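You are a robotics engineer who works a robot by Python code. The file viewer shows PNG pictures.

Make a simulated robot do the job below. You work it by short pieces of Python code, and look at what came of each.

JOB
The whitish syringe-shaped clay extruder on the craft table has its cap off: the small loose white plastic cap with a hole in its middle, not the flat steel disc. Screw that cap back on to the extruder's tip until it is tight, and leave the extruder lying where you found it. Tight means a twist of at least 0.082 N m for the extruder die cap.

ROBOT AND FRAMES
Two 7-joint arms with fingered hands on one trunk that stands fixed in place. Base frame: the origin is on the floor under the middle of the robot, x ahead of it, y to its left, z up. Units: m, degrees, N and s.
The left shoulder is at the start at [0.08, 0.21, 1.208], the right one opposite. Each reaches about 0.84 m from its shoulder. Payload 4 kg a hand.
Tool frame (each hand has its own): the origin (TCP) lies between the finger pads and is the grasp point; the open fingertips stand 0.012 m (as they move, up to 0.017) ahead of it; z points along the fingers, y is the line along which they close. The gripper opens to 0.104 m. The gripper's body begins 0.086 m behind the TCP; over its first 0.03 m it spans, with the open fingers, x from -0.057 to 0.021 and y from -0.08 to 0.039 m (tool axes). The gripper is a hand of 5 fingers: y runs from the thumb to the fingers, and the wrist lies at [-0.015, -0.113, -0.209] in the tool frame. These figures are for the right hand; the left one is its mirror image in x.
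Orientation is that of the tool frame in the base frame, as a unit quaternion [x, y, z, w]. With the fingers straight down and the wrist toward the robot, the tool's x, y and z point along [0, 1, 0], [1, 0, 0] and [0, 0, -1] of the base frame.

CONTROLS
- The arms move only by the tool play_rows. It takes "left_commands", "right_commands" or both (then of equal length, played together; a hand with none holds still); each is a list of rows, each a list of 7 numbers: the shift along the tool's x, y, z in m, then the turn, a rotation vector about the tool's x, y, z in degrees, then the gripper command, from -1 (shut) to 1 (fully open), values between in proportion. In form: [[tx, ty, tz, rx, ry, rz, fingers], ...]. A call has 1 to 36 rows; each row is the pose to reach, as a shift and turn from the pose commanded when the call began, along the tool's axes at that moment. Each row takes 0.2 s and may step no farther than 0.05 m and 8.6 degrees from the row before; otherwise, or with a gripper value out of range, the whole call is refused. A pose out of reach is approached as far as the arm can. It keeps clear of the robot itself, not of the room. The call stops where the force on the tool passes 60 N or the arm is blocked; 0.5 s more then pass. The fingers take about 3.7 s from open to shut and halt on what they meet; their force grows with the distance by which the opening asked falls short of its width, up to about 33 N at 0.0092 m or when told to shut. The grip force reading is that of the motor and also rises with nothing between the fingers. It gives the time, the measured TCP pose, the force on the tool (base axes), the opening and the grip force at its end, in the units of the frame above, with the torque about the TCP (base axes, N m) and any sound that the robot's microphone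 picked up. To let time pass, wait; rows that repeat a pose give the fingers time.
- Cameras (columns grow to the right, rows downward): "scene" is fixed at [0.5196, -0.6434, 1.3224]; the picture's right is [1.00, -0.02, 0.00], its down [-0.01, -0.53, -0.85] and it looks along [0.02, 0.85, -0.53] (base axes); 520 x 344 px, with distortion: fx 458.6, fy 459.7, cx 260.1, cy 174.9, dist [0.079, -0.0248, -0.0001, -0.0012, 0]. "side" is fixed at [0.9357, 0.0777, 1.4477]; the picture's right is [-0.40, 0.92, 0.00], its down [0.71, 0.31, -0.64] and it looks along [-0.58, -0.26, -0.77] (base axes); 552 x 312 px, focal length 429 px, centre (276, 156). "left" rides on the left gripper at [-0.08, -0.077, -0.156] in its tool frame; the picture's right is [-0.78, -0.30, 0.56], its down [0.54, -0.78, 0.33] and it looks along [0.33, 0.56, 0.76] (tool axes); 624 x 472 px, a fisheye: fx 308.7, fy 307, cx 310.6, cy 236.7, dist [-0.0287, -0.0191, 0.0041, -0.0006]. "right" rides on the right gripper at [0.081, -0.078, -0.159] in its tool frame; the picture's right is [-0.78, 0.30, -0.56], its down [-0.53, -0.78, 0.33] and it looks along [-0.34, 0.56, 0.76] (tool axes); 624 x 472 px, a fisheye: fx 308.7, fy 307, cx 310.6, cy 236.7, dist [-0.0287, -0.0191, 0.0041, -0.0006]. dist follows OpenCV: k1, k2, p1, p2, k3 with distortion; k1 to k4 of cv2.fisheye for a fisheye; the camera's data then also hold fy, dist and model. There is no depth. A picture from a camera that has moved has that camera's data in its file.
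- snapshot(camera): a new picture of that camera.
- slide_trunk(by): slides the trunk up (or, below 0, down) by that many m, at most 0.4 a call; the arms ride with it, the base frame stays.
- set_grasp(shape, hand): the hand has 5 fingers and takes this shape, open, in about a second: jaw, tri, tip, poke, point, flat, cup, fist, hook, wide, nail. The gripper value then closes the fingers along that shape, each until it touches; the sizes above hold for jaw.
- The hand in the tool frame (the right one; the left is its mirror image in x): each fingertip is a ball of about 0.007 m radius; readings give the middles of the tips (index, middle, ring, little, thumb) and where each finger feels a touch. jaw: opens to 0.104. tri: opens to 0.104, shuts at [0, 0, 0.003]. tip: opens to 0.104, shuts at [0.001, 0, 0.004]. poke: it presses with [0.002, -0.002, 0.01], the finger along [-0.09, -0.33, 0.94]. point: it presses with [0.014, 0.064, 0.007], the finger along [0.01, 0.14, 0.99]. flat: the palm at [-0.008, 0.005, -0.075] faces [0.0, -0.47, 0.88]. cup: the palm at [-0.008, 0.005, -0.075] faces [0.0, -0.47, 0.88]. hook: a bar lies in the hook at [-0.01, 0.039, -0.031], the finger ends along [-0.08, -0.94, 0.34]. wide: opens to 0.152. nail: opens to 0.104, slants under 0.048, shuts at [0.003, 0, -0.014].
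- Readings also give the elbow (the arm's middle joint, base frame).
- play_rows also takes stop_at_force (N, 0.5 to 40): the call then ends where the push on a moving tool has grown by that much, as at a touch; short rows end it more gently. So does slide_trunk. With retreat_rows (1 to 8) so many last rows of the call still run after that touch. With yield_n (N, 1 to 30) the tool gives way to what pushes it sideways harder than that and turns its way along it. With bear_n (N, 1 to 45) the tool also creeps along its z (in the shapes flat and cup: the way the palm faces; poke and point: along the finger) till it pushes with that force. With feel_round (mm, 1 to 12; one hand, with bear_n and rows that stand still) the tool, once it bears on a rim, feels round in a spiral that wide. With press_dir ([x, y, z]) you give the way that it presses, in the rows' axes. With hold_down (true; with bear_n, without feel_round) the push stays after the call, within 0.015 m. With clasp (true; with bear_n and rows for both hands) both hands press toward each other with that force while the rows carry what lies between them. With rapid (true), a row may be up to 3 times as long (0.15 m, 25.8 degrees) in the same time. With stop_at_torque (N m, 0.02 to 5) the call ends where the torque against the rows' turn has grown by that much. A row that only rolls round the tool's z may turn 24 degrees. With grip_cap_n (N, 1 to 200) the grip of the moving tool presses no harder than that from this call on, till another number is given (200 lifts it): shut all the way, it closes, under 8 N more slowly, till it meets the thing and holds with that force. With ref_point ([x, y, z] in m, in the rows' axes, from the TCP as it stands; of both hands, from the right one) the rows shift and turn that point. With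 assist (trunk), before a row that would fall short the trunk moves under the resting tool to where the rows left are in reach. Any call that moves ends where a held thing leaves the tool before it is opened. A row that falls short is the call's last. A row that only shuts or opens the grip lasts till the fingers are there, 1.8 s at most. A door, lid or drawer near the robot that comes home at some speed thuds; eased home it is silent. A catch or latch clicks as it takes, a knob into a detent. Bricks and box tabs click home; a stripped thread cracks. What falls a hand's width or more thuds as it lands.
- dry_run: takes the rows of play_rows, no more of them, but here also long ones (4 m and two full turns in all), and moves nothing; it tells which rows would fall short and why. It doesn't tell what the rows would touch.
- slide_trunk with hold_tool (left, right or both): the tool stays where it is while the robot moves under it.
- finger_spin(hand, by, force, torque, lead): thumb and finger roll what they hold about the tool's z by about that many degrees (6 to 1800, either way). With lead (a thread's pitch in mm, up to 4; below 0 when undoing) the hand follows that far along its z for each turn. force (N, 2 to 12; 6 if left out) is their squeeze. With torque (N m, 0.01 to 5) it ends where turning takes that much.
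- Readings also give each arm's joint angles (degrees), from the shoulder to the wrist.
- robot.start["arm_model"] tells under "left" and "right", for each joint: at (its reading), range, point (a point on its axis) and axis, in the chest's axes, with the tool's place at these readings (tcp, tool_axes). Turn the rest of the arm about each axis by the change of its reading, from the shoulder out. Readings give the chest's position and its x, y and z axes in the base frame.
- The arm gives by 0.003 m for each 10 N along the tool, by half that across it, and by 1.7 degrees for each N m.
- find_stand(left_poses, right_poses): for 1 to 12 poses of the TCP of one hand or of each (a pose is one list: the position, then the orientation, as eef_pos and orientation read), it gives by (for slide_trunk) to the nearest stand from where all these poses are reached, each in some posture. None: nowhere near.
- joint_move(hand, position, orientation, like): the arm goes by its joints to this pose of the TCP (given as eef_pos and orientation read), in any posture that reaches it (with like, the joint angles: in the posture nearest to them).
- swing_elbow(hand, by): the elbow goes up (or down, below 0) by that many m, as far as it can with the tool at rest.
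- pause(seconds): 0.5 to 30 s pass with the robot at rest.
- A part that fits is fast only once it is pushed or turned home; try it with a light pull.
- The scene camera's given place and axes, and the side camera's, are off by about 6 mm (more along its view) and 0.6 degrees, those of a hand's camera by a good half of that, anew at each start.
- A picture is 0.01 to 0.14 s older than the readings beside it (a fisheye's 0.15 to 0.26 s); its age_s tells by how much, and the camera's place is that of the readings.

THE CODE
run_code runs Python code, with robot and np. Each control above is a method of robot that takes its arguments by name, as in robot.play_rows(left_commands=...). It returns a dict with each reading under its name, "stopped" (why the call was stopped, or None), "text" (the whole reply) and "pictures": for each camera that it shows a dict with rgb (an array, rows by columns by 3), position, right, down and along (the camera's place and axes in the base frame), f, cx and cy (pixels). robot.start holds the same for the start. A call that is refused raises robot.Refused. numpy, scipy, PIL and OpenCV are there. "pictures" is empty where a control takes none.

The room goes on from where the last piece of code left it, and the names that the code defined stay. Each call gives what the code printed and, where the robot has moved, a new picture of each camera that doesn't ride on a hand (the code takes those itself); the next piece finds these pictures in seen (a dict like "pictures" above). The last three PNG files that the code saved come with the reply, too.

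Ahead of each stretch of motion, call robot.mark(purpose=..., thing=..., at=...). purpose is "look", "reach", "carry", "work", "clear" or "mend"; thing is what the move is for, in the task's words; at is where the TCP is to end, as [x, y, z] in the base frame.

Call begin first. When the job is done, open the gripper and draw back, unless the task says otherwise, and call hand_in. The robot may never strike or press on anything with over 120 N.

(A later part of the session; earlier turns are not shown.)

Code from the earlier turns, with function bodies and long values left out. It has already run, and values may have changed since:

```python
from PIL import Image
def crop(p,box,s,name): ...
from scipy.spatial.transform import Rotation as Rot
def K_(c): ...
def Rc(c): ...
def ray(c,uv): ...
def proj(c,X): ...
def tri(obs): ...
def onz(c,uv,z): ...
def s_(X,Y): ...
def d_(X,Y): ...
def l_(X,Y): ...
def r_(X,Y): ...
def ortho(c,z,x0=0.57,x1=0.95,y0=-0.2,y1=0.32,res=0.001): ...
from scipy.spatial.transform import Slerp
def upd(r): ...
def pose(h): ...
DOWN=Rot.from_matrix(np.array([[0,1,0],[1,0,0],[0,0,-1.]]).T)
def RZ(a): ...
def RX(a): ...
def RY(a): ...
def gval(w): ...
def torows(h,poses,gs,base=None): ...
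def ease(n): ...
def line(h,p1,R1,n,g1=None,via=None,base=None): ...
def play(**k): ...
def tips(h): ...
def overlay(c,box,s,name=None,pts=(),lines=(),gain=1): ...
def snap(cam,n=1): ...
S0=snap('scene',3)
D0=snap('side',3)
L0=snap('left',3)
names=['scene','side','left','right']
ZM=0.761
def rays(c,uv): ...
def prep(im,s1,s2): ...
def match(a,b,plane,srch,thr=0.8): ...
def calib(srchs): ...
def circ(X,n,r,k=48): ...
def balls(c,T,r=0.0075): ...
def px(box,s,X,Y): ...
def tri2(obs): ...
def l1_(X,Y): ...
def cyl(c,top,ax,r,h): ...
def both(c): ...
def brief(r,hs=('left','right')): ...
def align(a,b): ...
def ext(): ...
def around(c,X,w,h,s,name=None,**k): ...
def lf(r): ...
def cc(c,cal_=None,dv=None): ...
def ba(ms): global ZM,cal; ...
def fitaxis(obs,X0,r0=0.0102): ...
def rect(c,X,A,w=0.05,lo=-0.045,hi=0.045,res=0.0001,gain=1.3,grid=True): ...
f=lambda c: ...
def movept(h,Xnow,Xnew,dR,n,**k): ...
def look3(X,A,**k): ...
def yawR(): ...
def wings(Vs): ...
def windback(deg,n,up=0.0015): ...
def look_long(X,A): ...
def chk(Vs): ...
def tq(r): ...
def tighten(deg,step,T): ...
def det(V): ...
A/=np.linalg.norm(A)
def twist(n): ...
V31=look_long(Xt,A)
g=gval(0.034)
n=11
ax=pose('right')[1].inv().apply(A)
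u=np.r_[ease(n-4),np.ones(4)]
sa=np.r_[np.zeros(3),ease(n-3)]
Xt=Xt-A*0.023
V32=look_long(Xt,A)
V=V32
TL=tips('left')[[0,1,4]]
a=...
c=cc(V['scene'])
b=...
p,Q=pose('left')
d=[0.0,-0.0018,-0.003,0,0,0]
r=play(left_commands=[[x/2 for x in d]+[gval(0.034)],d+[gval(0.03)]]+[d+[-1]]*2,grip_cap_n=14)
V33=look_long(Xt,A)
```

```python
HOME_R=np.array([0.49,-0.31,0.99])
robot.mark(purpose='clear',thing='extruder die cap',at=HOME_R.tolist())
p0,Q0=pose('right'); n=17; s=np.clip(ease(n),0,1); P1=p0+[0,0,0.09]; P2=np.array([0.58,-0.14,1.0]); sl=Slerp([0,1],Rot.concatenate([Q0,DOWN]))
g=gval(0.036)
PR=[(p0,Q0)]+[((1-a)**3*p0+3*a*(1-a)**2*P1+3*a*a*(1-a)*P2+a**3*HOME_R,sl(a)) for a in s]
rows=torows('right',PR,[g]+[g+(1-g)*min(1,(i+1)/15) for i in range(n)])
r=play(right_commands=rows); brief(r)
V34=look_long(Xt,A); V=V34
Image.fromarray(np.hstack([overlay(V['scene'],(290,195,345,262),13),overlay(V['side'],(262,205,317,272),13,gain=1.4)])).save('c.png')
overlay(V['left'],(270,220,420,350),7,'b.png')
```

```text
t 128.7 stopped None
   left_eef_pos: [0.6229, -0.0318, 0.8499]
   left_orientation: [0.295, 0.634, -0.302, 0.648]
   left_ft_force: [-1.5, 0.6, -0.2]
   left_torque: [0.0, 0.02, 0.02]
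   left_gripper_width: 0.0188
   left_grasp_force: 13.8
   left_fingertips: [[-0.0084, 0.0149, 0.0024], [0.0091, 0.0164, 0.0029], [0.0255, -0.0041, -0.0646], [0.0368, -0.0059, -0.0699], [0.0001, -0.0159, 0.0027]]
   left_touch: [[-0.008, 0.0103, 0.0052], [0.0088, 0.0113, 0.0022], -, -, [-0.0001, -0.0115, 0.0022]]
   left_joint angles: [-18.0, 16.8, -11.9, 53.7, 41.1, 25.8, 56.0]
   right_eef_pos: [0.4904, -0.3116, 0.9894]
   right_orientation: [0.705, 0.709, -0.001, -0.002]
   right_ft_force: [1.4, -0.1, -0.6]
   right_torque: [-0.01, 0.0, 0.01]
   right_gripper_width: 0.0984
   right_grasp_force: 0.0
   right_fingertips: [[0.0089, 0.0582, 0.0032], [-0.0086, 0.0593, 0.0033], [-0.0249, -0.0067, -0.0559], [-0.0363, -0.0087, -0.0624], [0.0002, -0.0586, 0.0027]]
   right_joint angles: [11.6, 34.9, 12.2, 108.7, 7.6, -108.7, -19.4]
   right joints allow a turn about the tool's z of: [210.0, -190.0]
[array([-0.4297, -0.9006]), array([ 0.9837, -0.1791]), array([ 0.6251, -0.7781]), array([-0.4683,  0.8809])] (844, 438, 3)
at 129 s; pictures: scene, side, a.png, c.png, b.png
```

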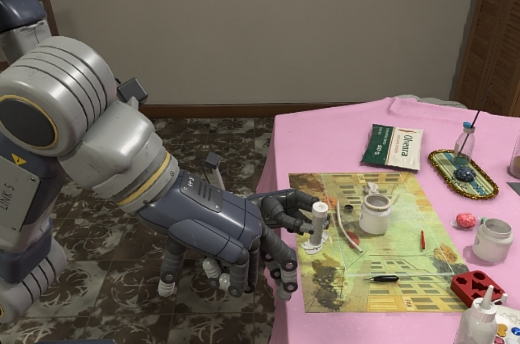

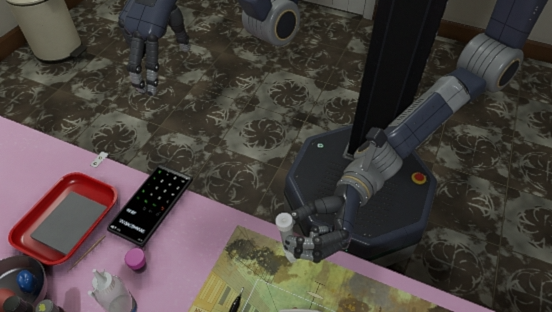

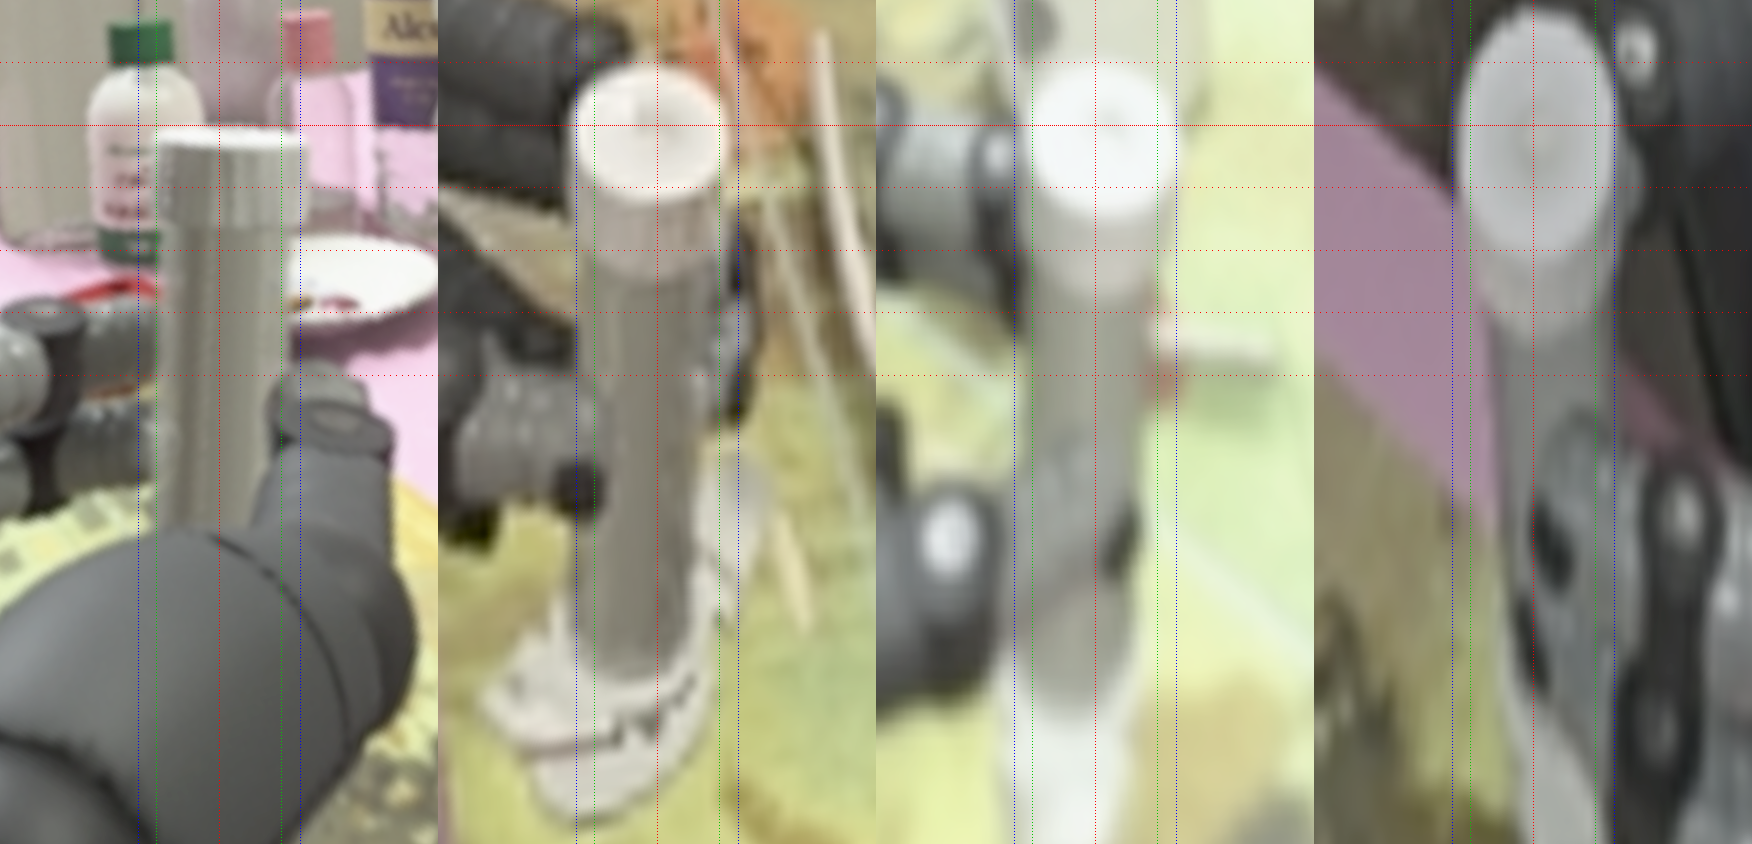

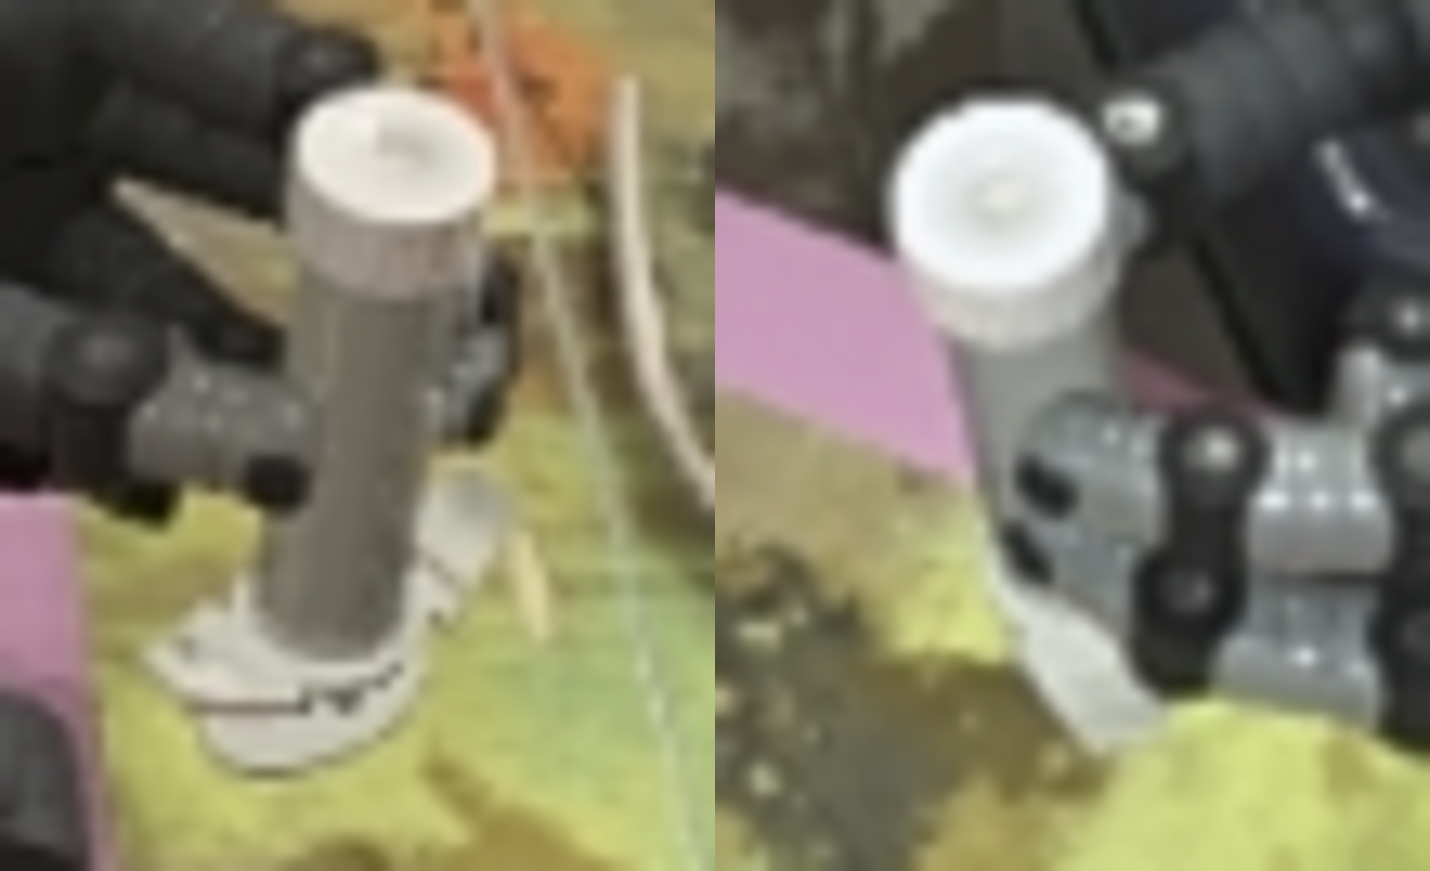

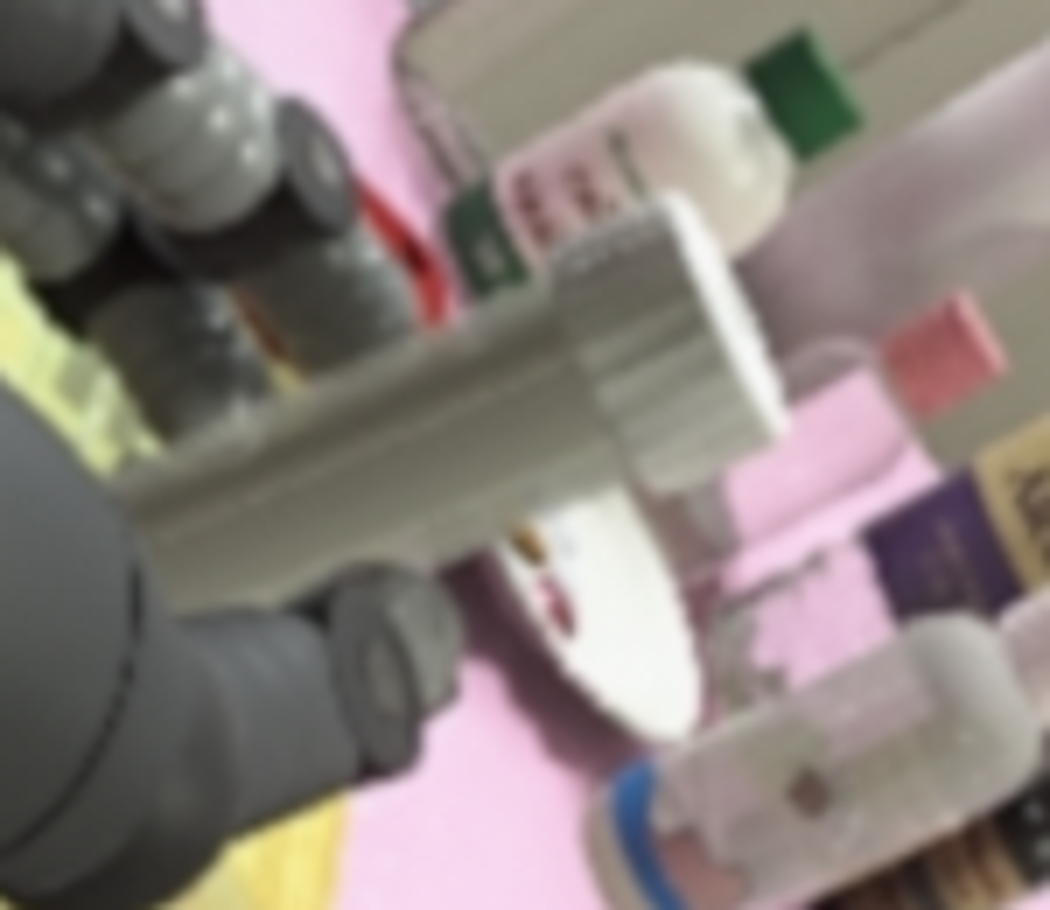

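```python
V=V34
Xc,e=tri2([(V['scene'],px((290,195),13,394,154)),(V['side'],px((262,205),13,1000-715,195)),(V['left'],px((270,220),7,729,314))]); print(Xc,e)
Wf,e=tri2([(V['scene'],px((290,195),13,490,485)),(V['side'],px((262,205),13,1130-715,738))]); print(Wf,e)
A=np.array([0.04,-0.125,1]);A/=np.linalg.norm(A)
W=Wf-Xc; W-=A*(W@A); print(np.linalg.norm(W),np.degrees(np.arctan2(W[1],W[0]))); W/=np.linalg.norm(W)
p0,Q0=pose('left'); print('in tool',Q0.inv().apply([Xc-p0,A,W]))
capL=Q0.inv().apply(Xc-p0); axL=Q0.inv().apply(A)
dR,_=Rot.align_vectors([[-0.003,-1,0],[1,0,0]],[A,W],weights=[100,1]); QP=dR*Q0
PLACE=np.array([0.6337,-0.084,0.7746])-QP.apply(capL); print(PLACE,(QP*DOWN.inv()).as_rotvec(degrees=True))
n=22; s=np.clip(ease(n),0,1); sr=np.r_[np.clip(ease(n-3),0,1),1,1,1]; sl=Slerp([0,1],Rot.concatenate([Q0,QP])); P3=PLACE+[0,0,0.012]; via=np.array([PLACE[0],PLACE[1],0.865])
PL=[((1-a)**2*p0+2*a*(1-a)*via+a*a*P3,sl(b)) for a,b in zip(s,sr)]
print([round(float((p+Q.apply(capL-axL*0.1))[2]),3) for p,Q in PL])
rows=torows('left',PL,[-1]*n); d=robot.dry_run(left_commands=rows)['text']; print(d)
if d.startswith('every row') and np.linalg.norm((QP*DOWN.inv()).as_rotvec(degrees=True))<14:
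    robot.mark(purpose='carry',thing='clay extruder',at=PLACE.tolist())
    r=play(left_commands=rows); brief(r,['left'])
    snap('left'); V35={k:snap(k,3) for k in names}; V=V35
    p,Q=pose('left'); f=lambda c:cyl(c,p+Q.apply(capL),Q.apply(axL),0.0125,0.1)
    Image.fromarray(np.hstack([overlay(S0,(290,220,360,305),10),overlay(cc(V['scene']),(290,220,360,305),10,lines=f(cc(V['scene'])))])).save('a.png')
    around(V['right'],PLACE,110,100,8,'b.png',lines=f)
    overlay(cc(V['left']),(270,220,420,350),6,'c.png',lines=f(cc(V['left'])))
```

```text
[ 0.6258 -0.0399  0.8919] [0.0008, 0.0008, 0.0011]
[ 0.6473 -0.0112  0.8169] [0.0005, 0.0005]
0.031103880281337138 37.90859739422935
in tool [[-0.0418 -0.003   0.009 ]
 [-0.9886 -0.05    0.1423]
 [-0.045   0.9982  0.0385]]
[ 0.6346 -0.0412  0.7776] [-8.2367 -2.005   2.5623]
[0.793, 0.794, 0.796, 0.797, 0.799, 0.801, 0.803, 0.805, 0.807, 0.808, 0.81, 0.81, 0.81, 0.81, 0.809, 0.807, 0.804, 0.801, 0.798, 0.793, 0.789, 0.787]
every row is in reach
left fingertips at the last pose, as now bent (base frame): [[0.651, -0.048, 0.787], [0.651, -0.031, 0.785], [0.627, -0.006, 0.849], [0.626, 0.006, 0.853], [0.619, -0.041, 0.785]]
t 133.5 stopped None
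   left_eef_pos: [0.6353, -0.0399, 0.7885]
   left_orientation: [0.688, 0.722, -0.036, 0.062]
   left_ft_force: [-0.7, -1.0, -0.4]
   left_torque: [-0.01, -0.03, 0.03]
   left_gripper_width: 0.0188
   left_grasp_force: 13.9
   left_fingertips: [[-0.0084, 0.0149, 0.0024], [0.0091, 0.0164, 0.0029], [0.0255, -0.0041, -0.0646], [0.0368, -0.0059, -0.0699], [0.0001, -0.0159, 0.0027]]
   left_touch: [[-0.0081, 0.0101, 0.0049], [0.0098, 0.0113, 0.0021], -, -, [0.0001, -0.0107, 0.0026]]
   left_joint angles: [-45.7, 46.2, 45.6, 50.6, -35.4, -47.6, 19.4]
   left joints allow a turn about the tool's z of: [80.0, -50.0]
right (np.int64(54), np.int64(78)) 8
at 134 s; pictures: scene, side, a.png, b.png, c.png
```

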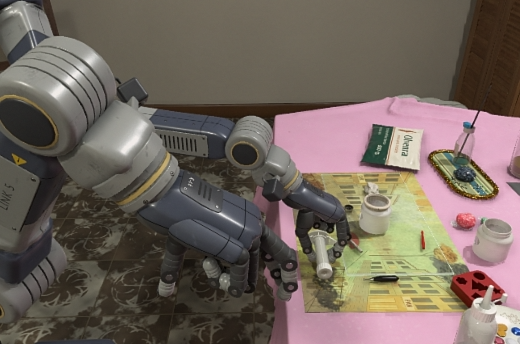

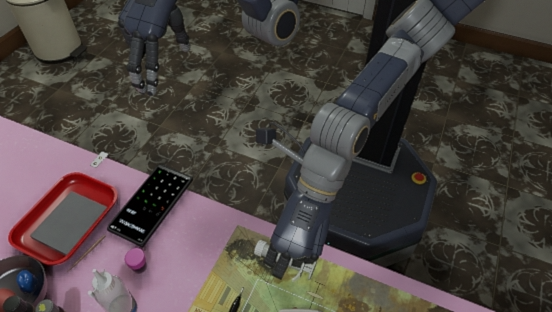

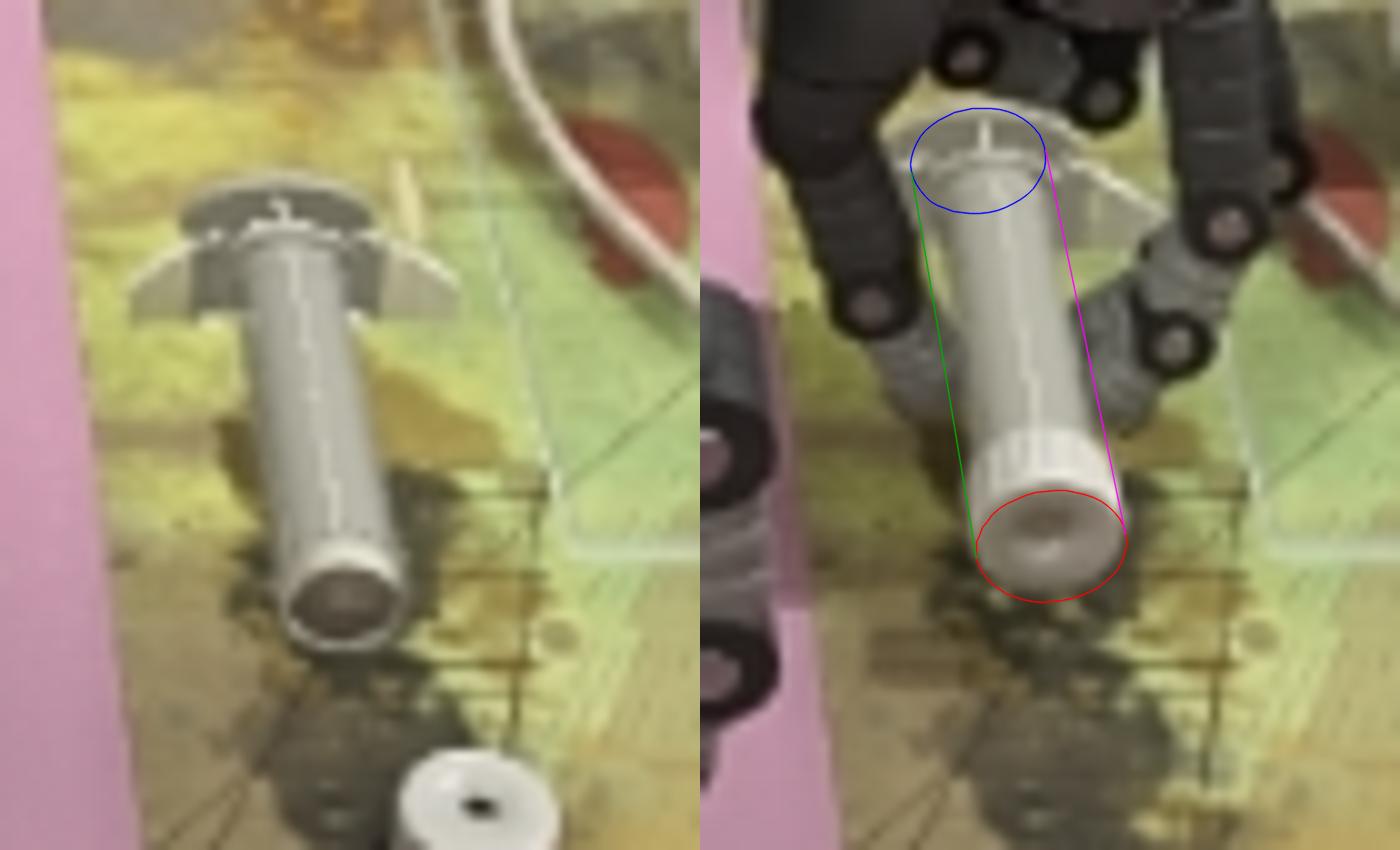

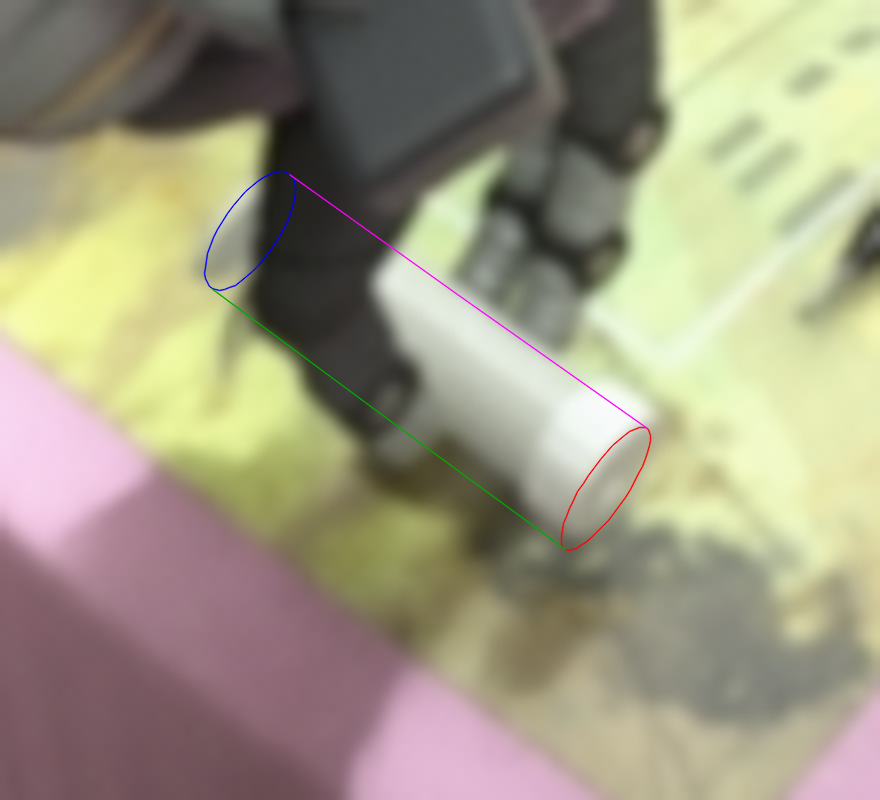

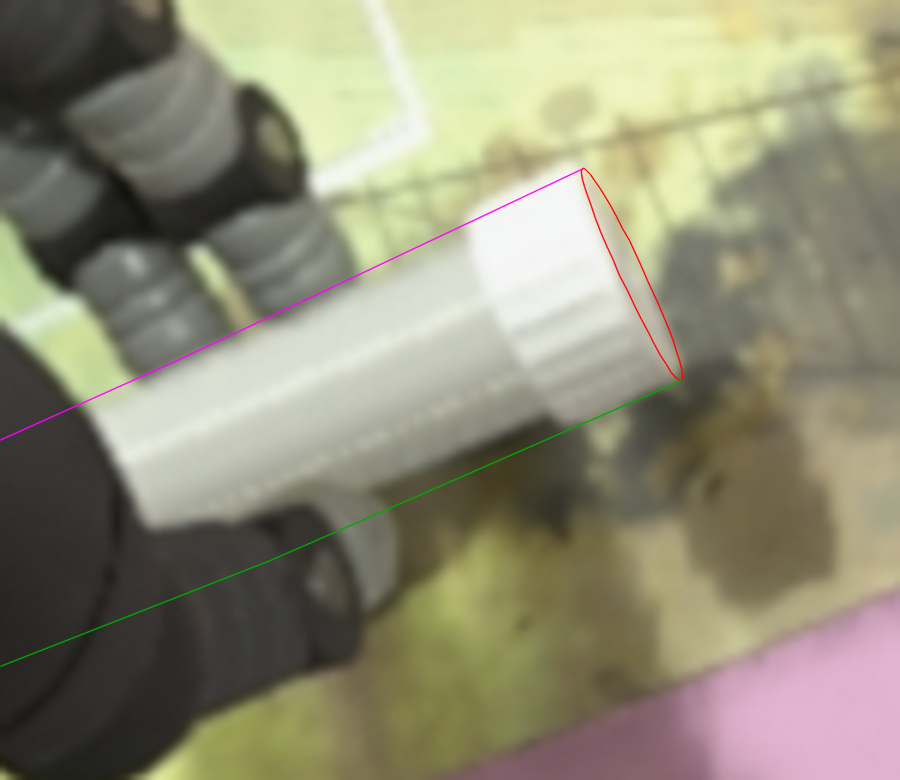

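```python
r=play(left_commands=line('left',PLACE+[0,0,-0.003],None,10),stop_at_force=2); brief(r,['left'])
S36=snap('scene',3)
Image.fromarray(np.hstack([overlay(S0,(290,220,360,305),10),overlay(S36,(290,220,360,305),10)])).save('a.png')
```

```text
t 135.9 stopped None
   left_eef_pos: [0.6356, -0.0433, 0.7763]
   left_orientation: [0.688, 0.722, -0.037, 0.062]
   left_ft_force: [0.5, 1.1, 1.9]
   left_torque: [-0.04, 0.02, 0.02]
   left_gripper_width: 0.0187
   left_grasp_force: 13.9
   left_fingertips: [[-0.0095, 0.0145, 0.0034], [0.0091, 0.0164, 0.0029], [0.0255, -0.0041, -0.0646], [0.0368, -0.0059, -0.0699], [0.0001, -0.0159, 0.0027]]
   left_touch: [[-0.008, 0.0095, 0.0054], [0.0092, 0.0113, 0.0018], -, -, [0.0005, -0.0105, 0.0015]]
   left_joint angles: [-45.0, 45.9, 45.3, 47.9, -36.1, -45.3, 20.9]
   left joints allow a turn about the tool's z of: [80.0, -50.0]
at 136 s; pictures: scene, side, a.png
```

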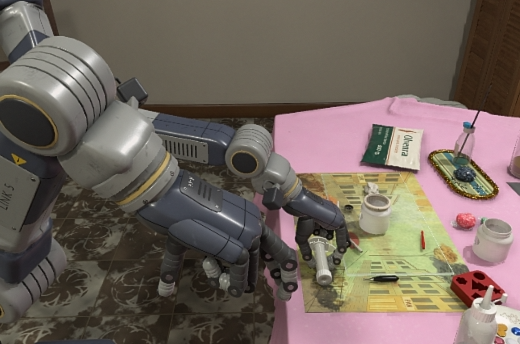

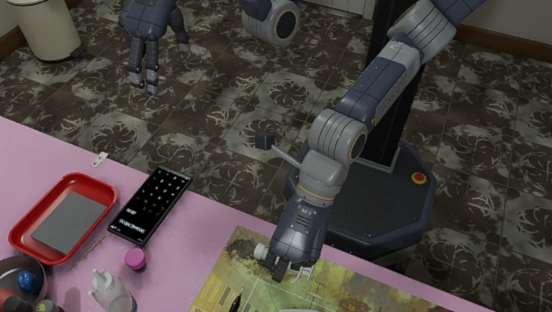

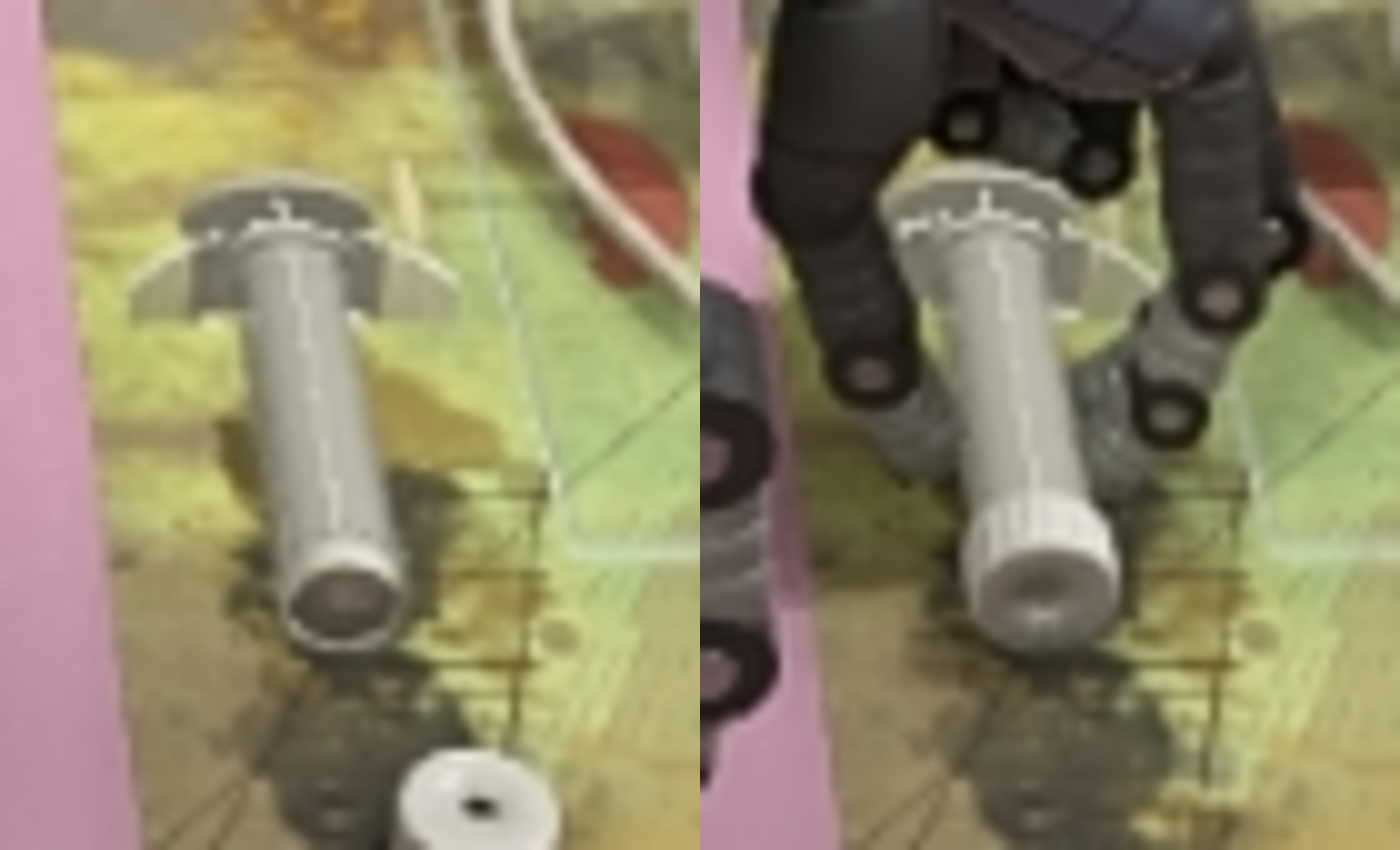

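```python
HOME_L=np.array([0.53,0.08,0.98])
robot.mark(purpose='clear',thing='clay extruder',at=HOME_L.tolist())
p0,Q0=pose('left'); n=16; s=np.clip(ease(n),0,1); P1=p0+[0,0,0.10]; P2=np.array([0.60,0.0,0.95]); sl=Slerp([0,1],Rot.concatenate([Q0,DOWN]))
g=gval(0.038)
PL=[(p0,Q0)]+[((1-a)**3*p0+3*a*(1-a)**2*P1+3*a*a*(1-a)*P2+a**3*HOME_L,sl(a)) for a in s]
r=play(left_commands=torows('left',PL,[g]+[g+(1-g)*min(1,(i+1)/14) for i in range(n)])); brief(r,['left'])
snap('left'); V37={k:snap(k,3) for k in names}; V=V37
Image.fromarray(np.hstack([overlay(S0,(280,90,520,344),3),overlay(V['scene'],(280,90,520,344),3)])).save('a.png')
Image.fromarray(np.vstack([overlay(D0,(205,228,335,290),8,gain=1.3),overlay(V['side'],(205,228,335,290),8,gain=1.3)])).save('b.png')
Image.fromarray(np.hstack([ortho(cc(c),ZM,0.55,1.0,-0.42,0.32,0.0008) for c in (L0,V['left'])])).save('c.png')
```

```text
t 141.2 stopped None
   left_eef_pos: [0.5282, 0.0817, 0.979]
   left_orientation: [0.706, 0.709, -0.001, 0.003]
   left_ft_force: [-0.3, 0.3, 0.2]
   left_torque: [-0.02, 0.0, -0.01]
   left_gripper_width: 0.1012
   left_grasp_force: 0.0
   left_fingertips: [[-0.0097, 0.0581, 0.003], [0.0084, 0.0586, 0.004], [0.0247, -0.0064, -0.0556], [0.0366, -0.0082, -0.0618], [-0.0007, -0.06, 0.0024]]
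   left_joint angles: [-51.9, 45.6, 45.1, 101.1, -33.5, -92.2, -8.6]
   left joints allow a turn about the tool's z of: [60.0, -160.0]
at 141 s; pictures: scene, side, a.png, b.png, c.png
```

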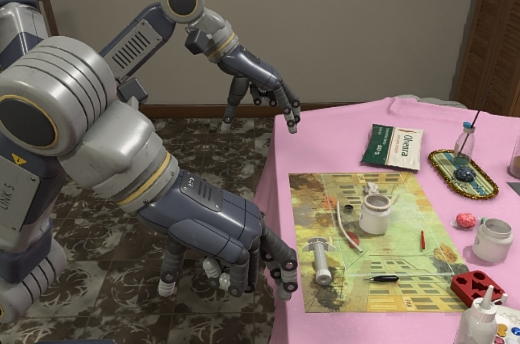

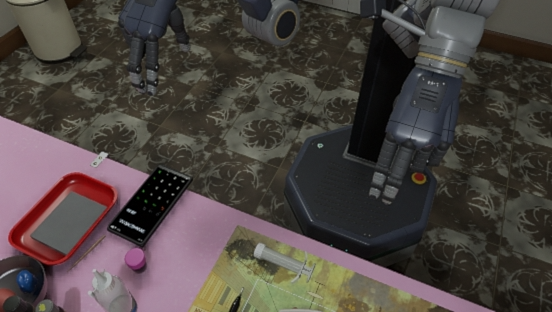

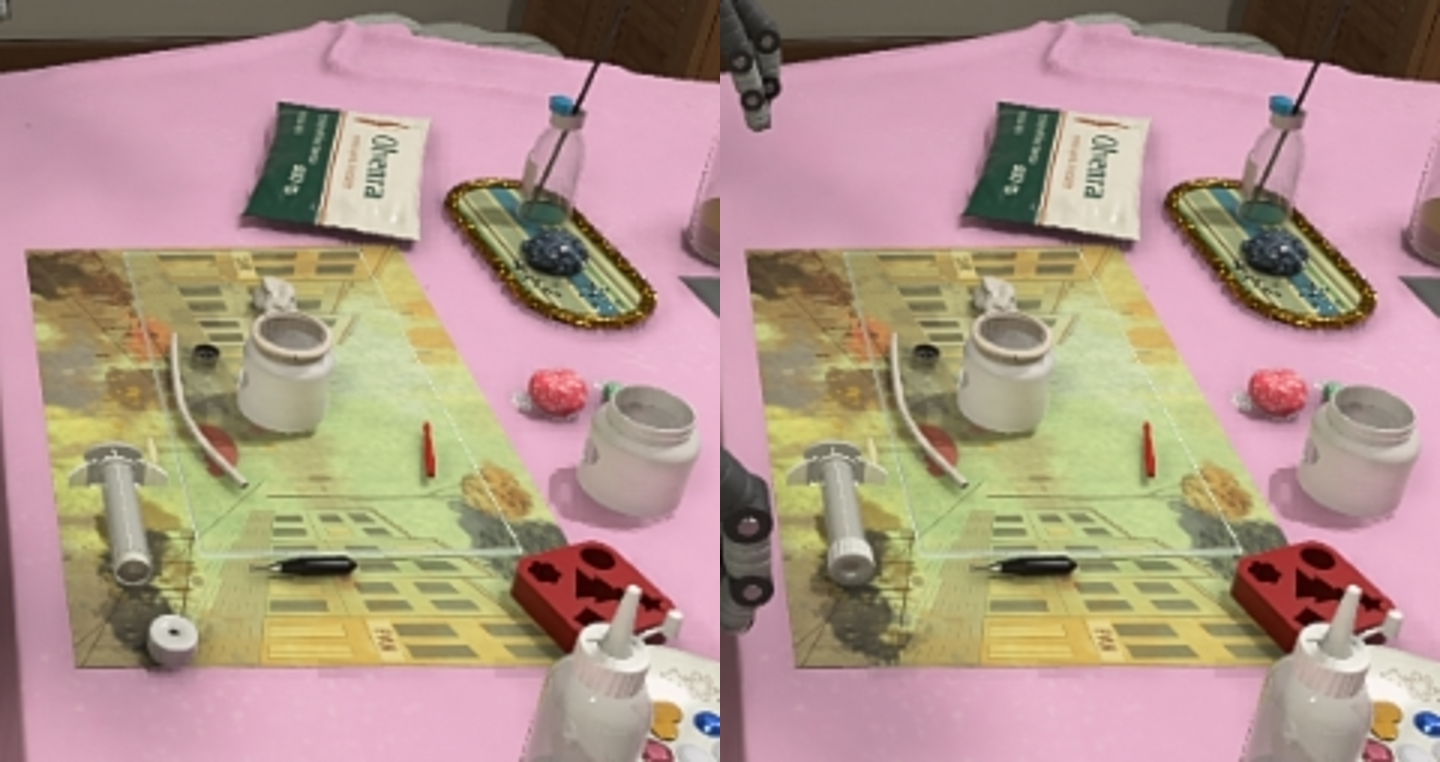

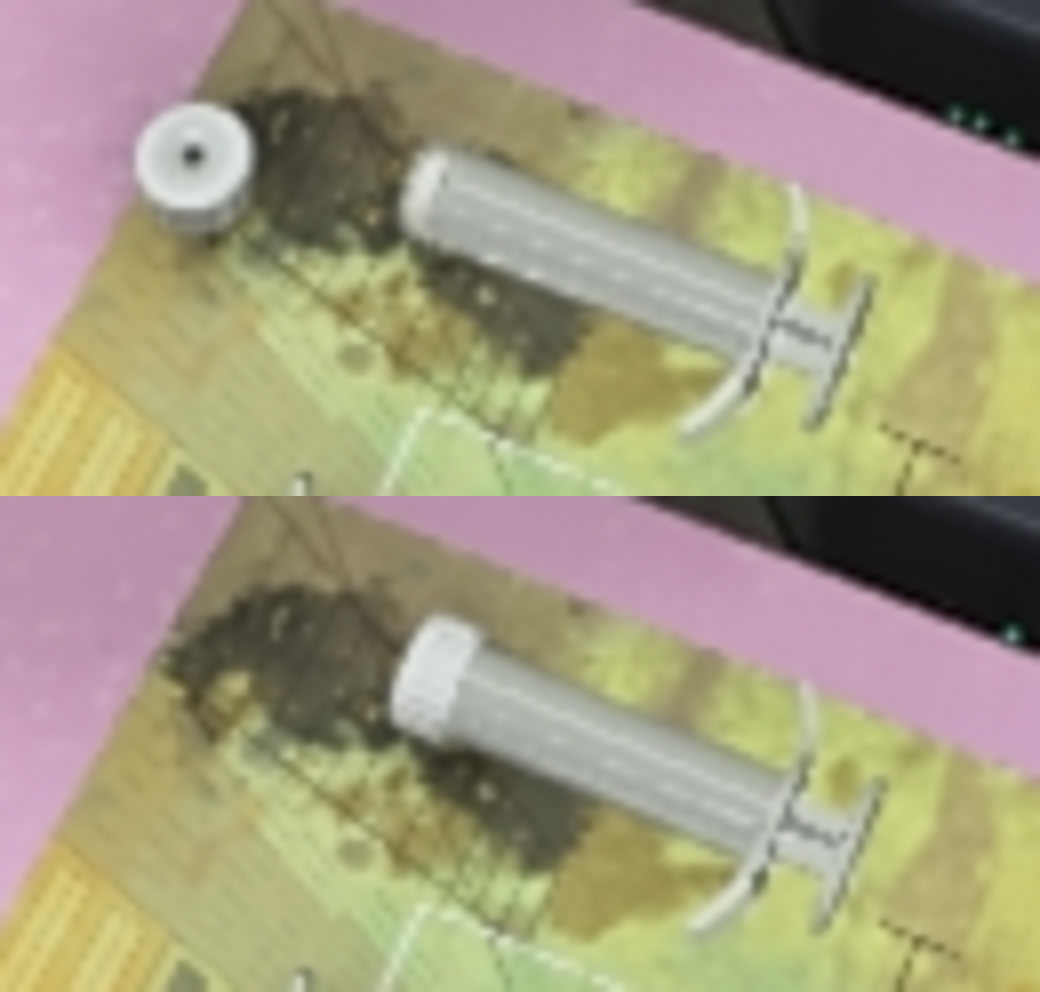

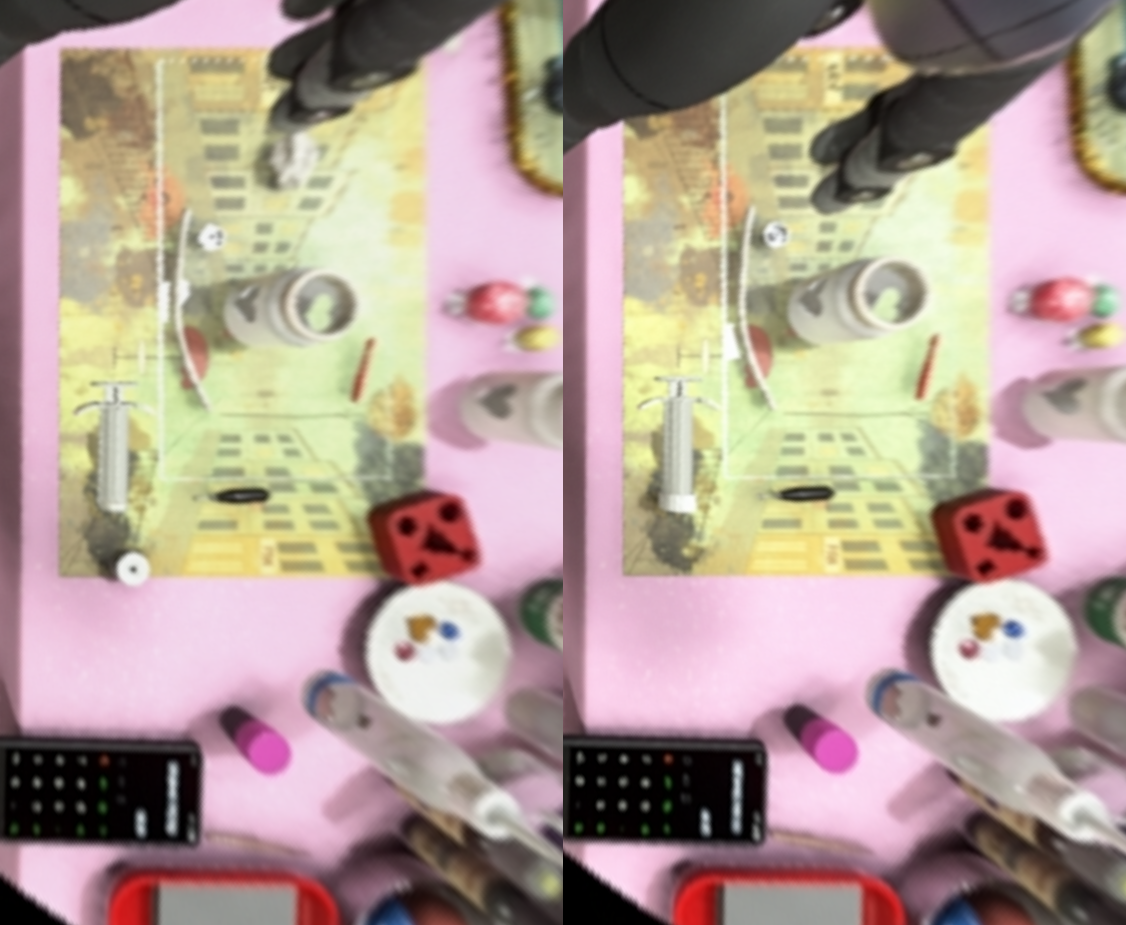

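Request:
hand_in()

```text
Handed in.
```

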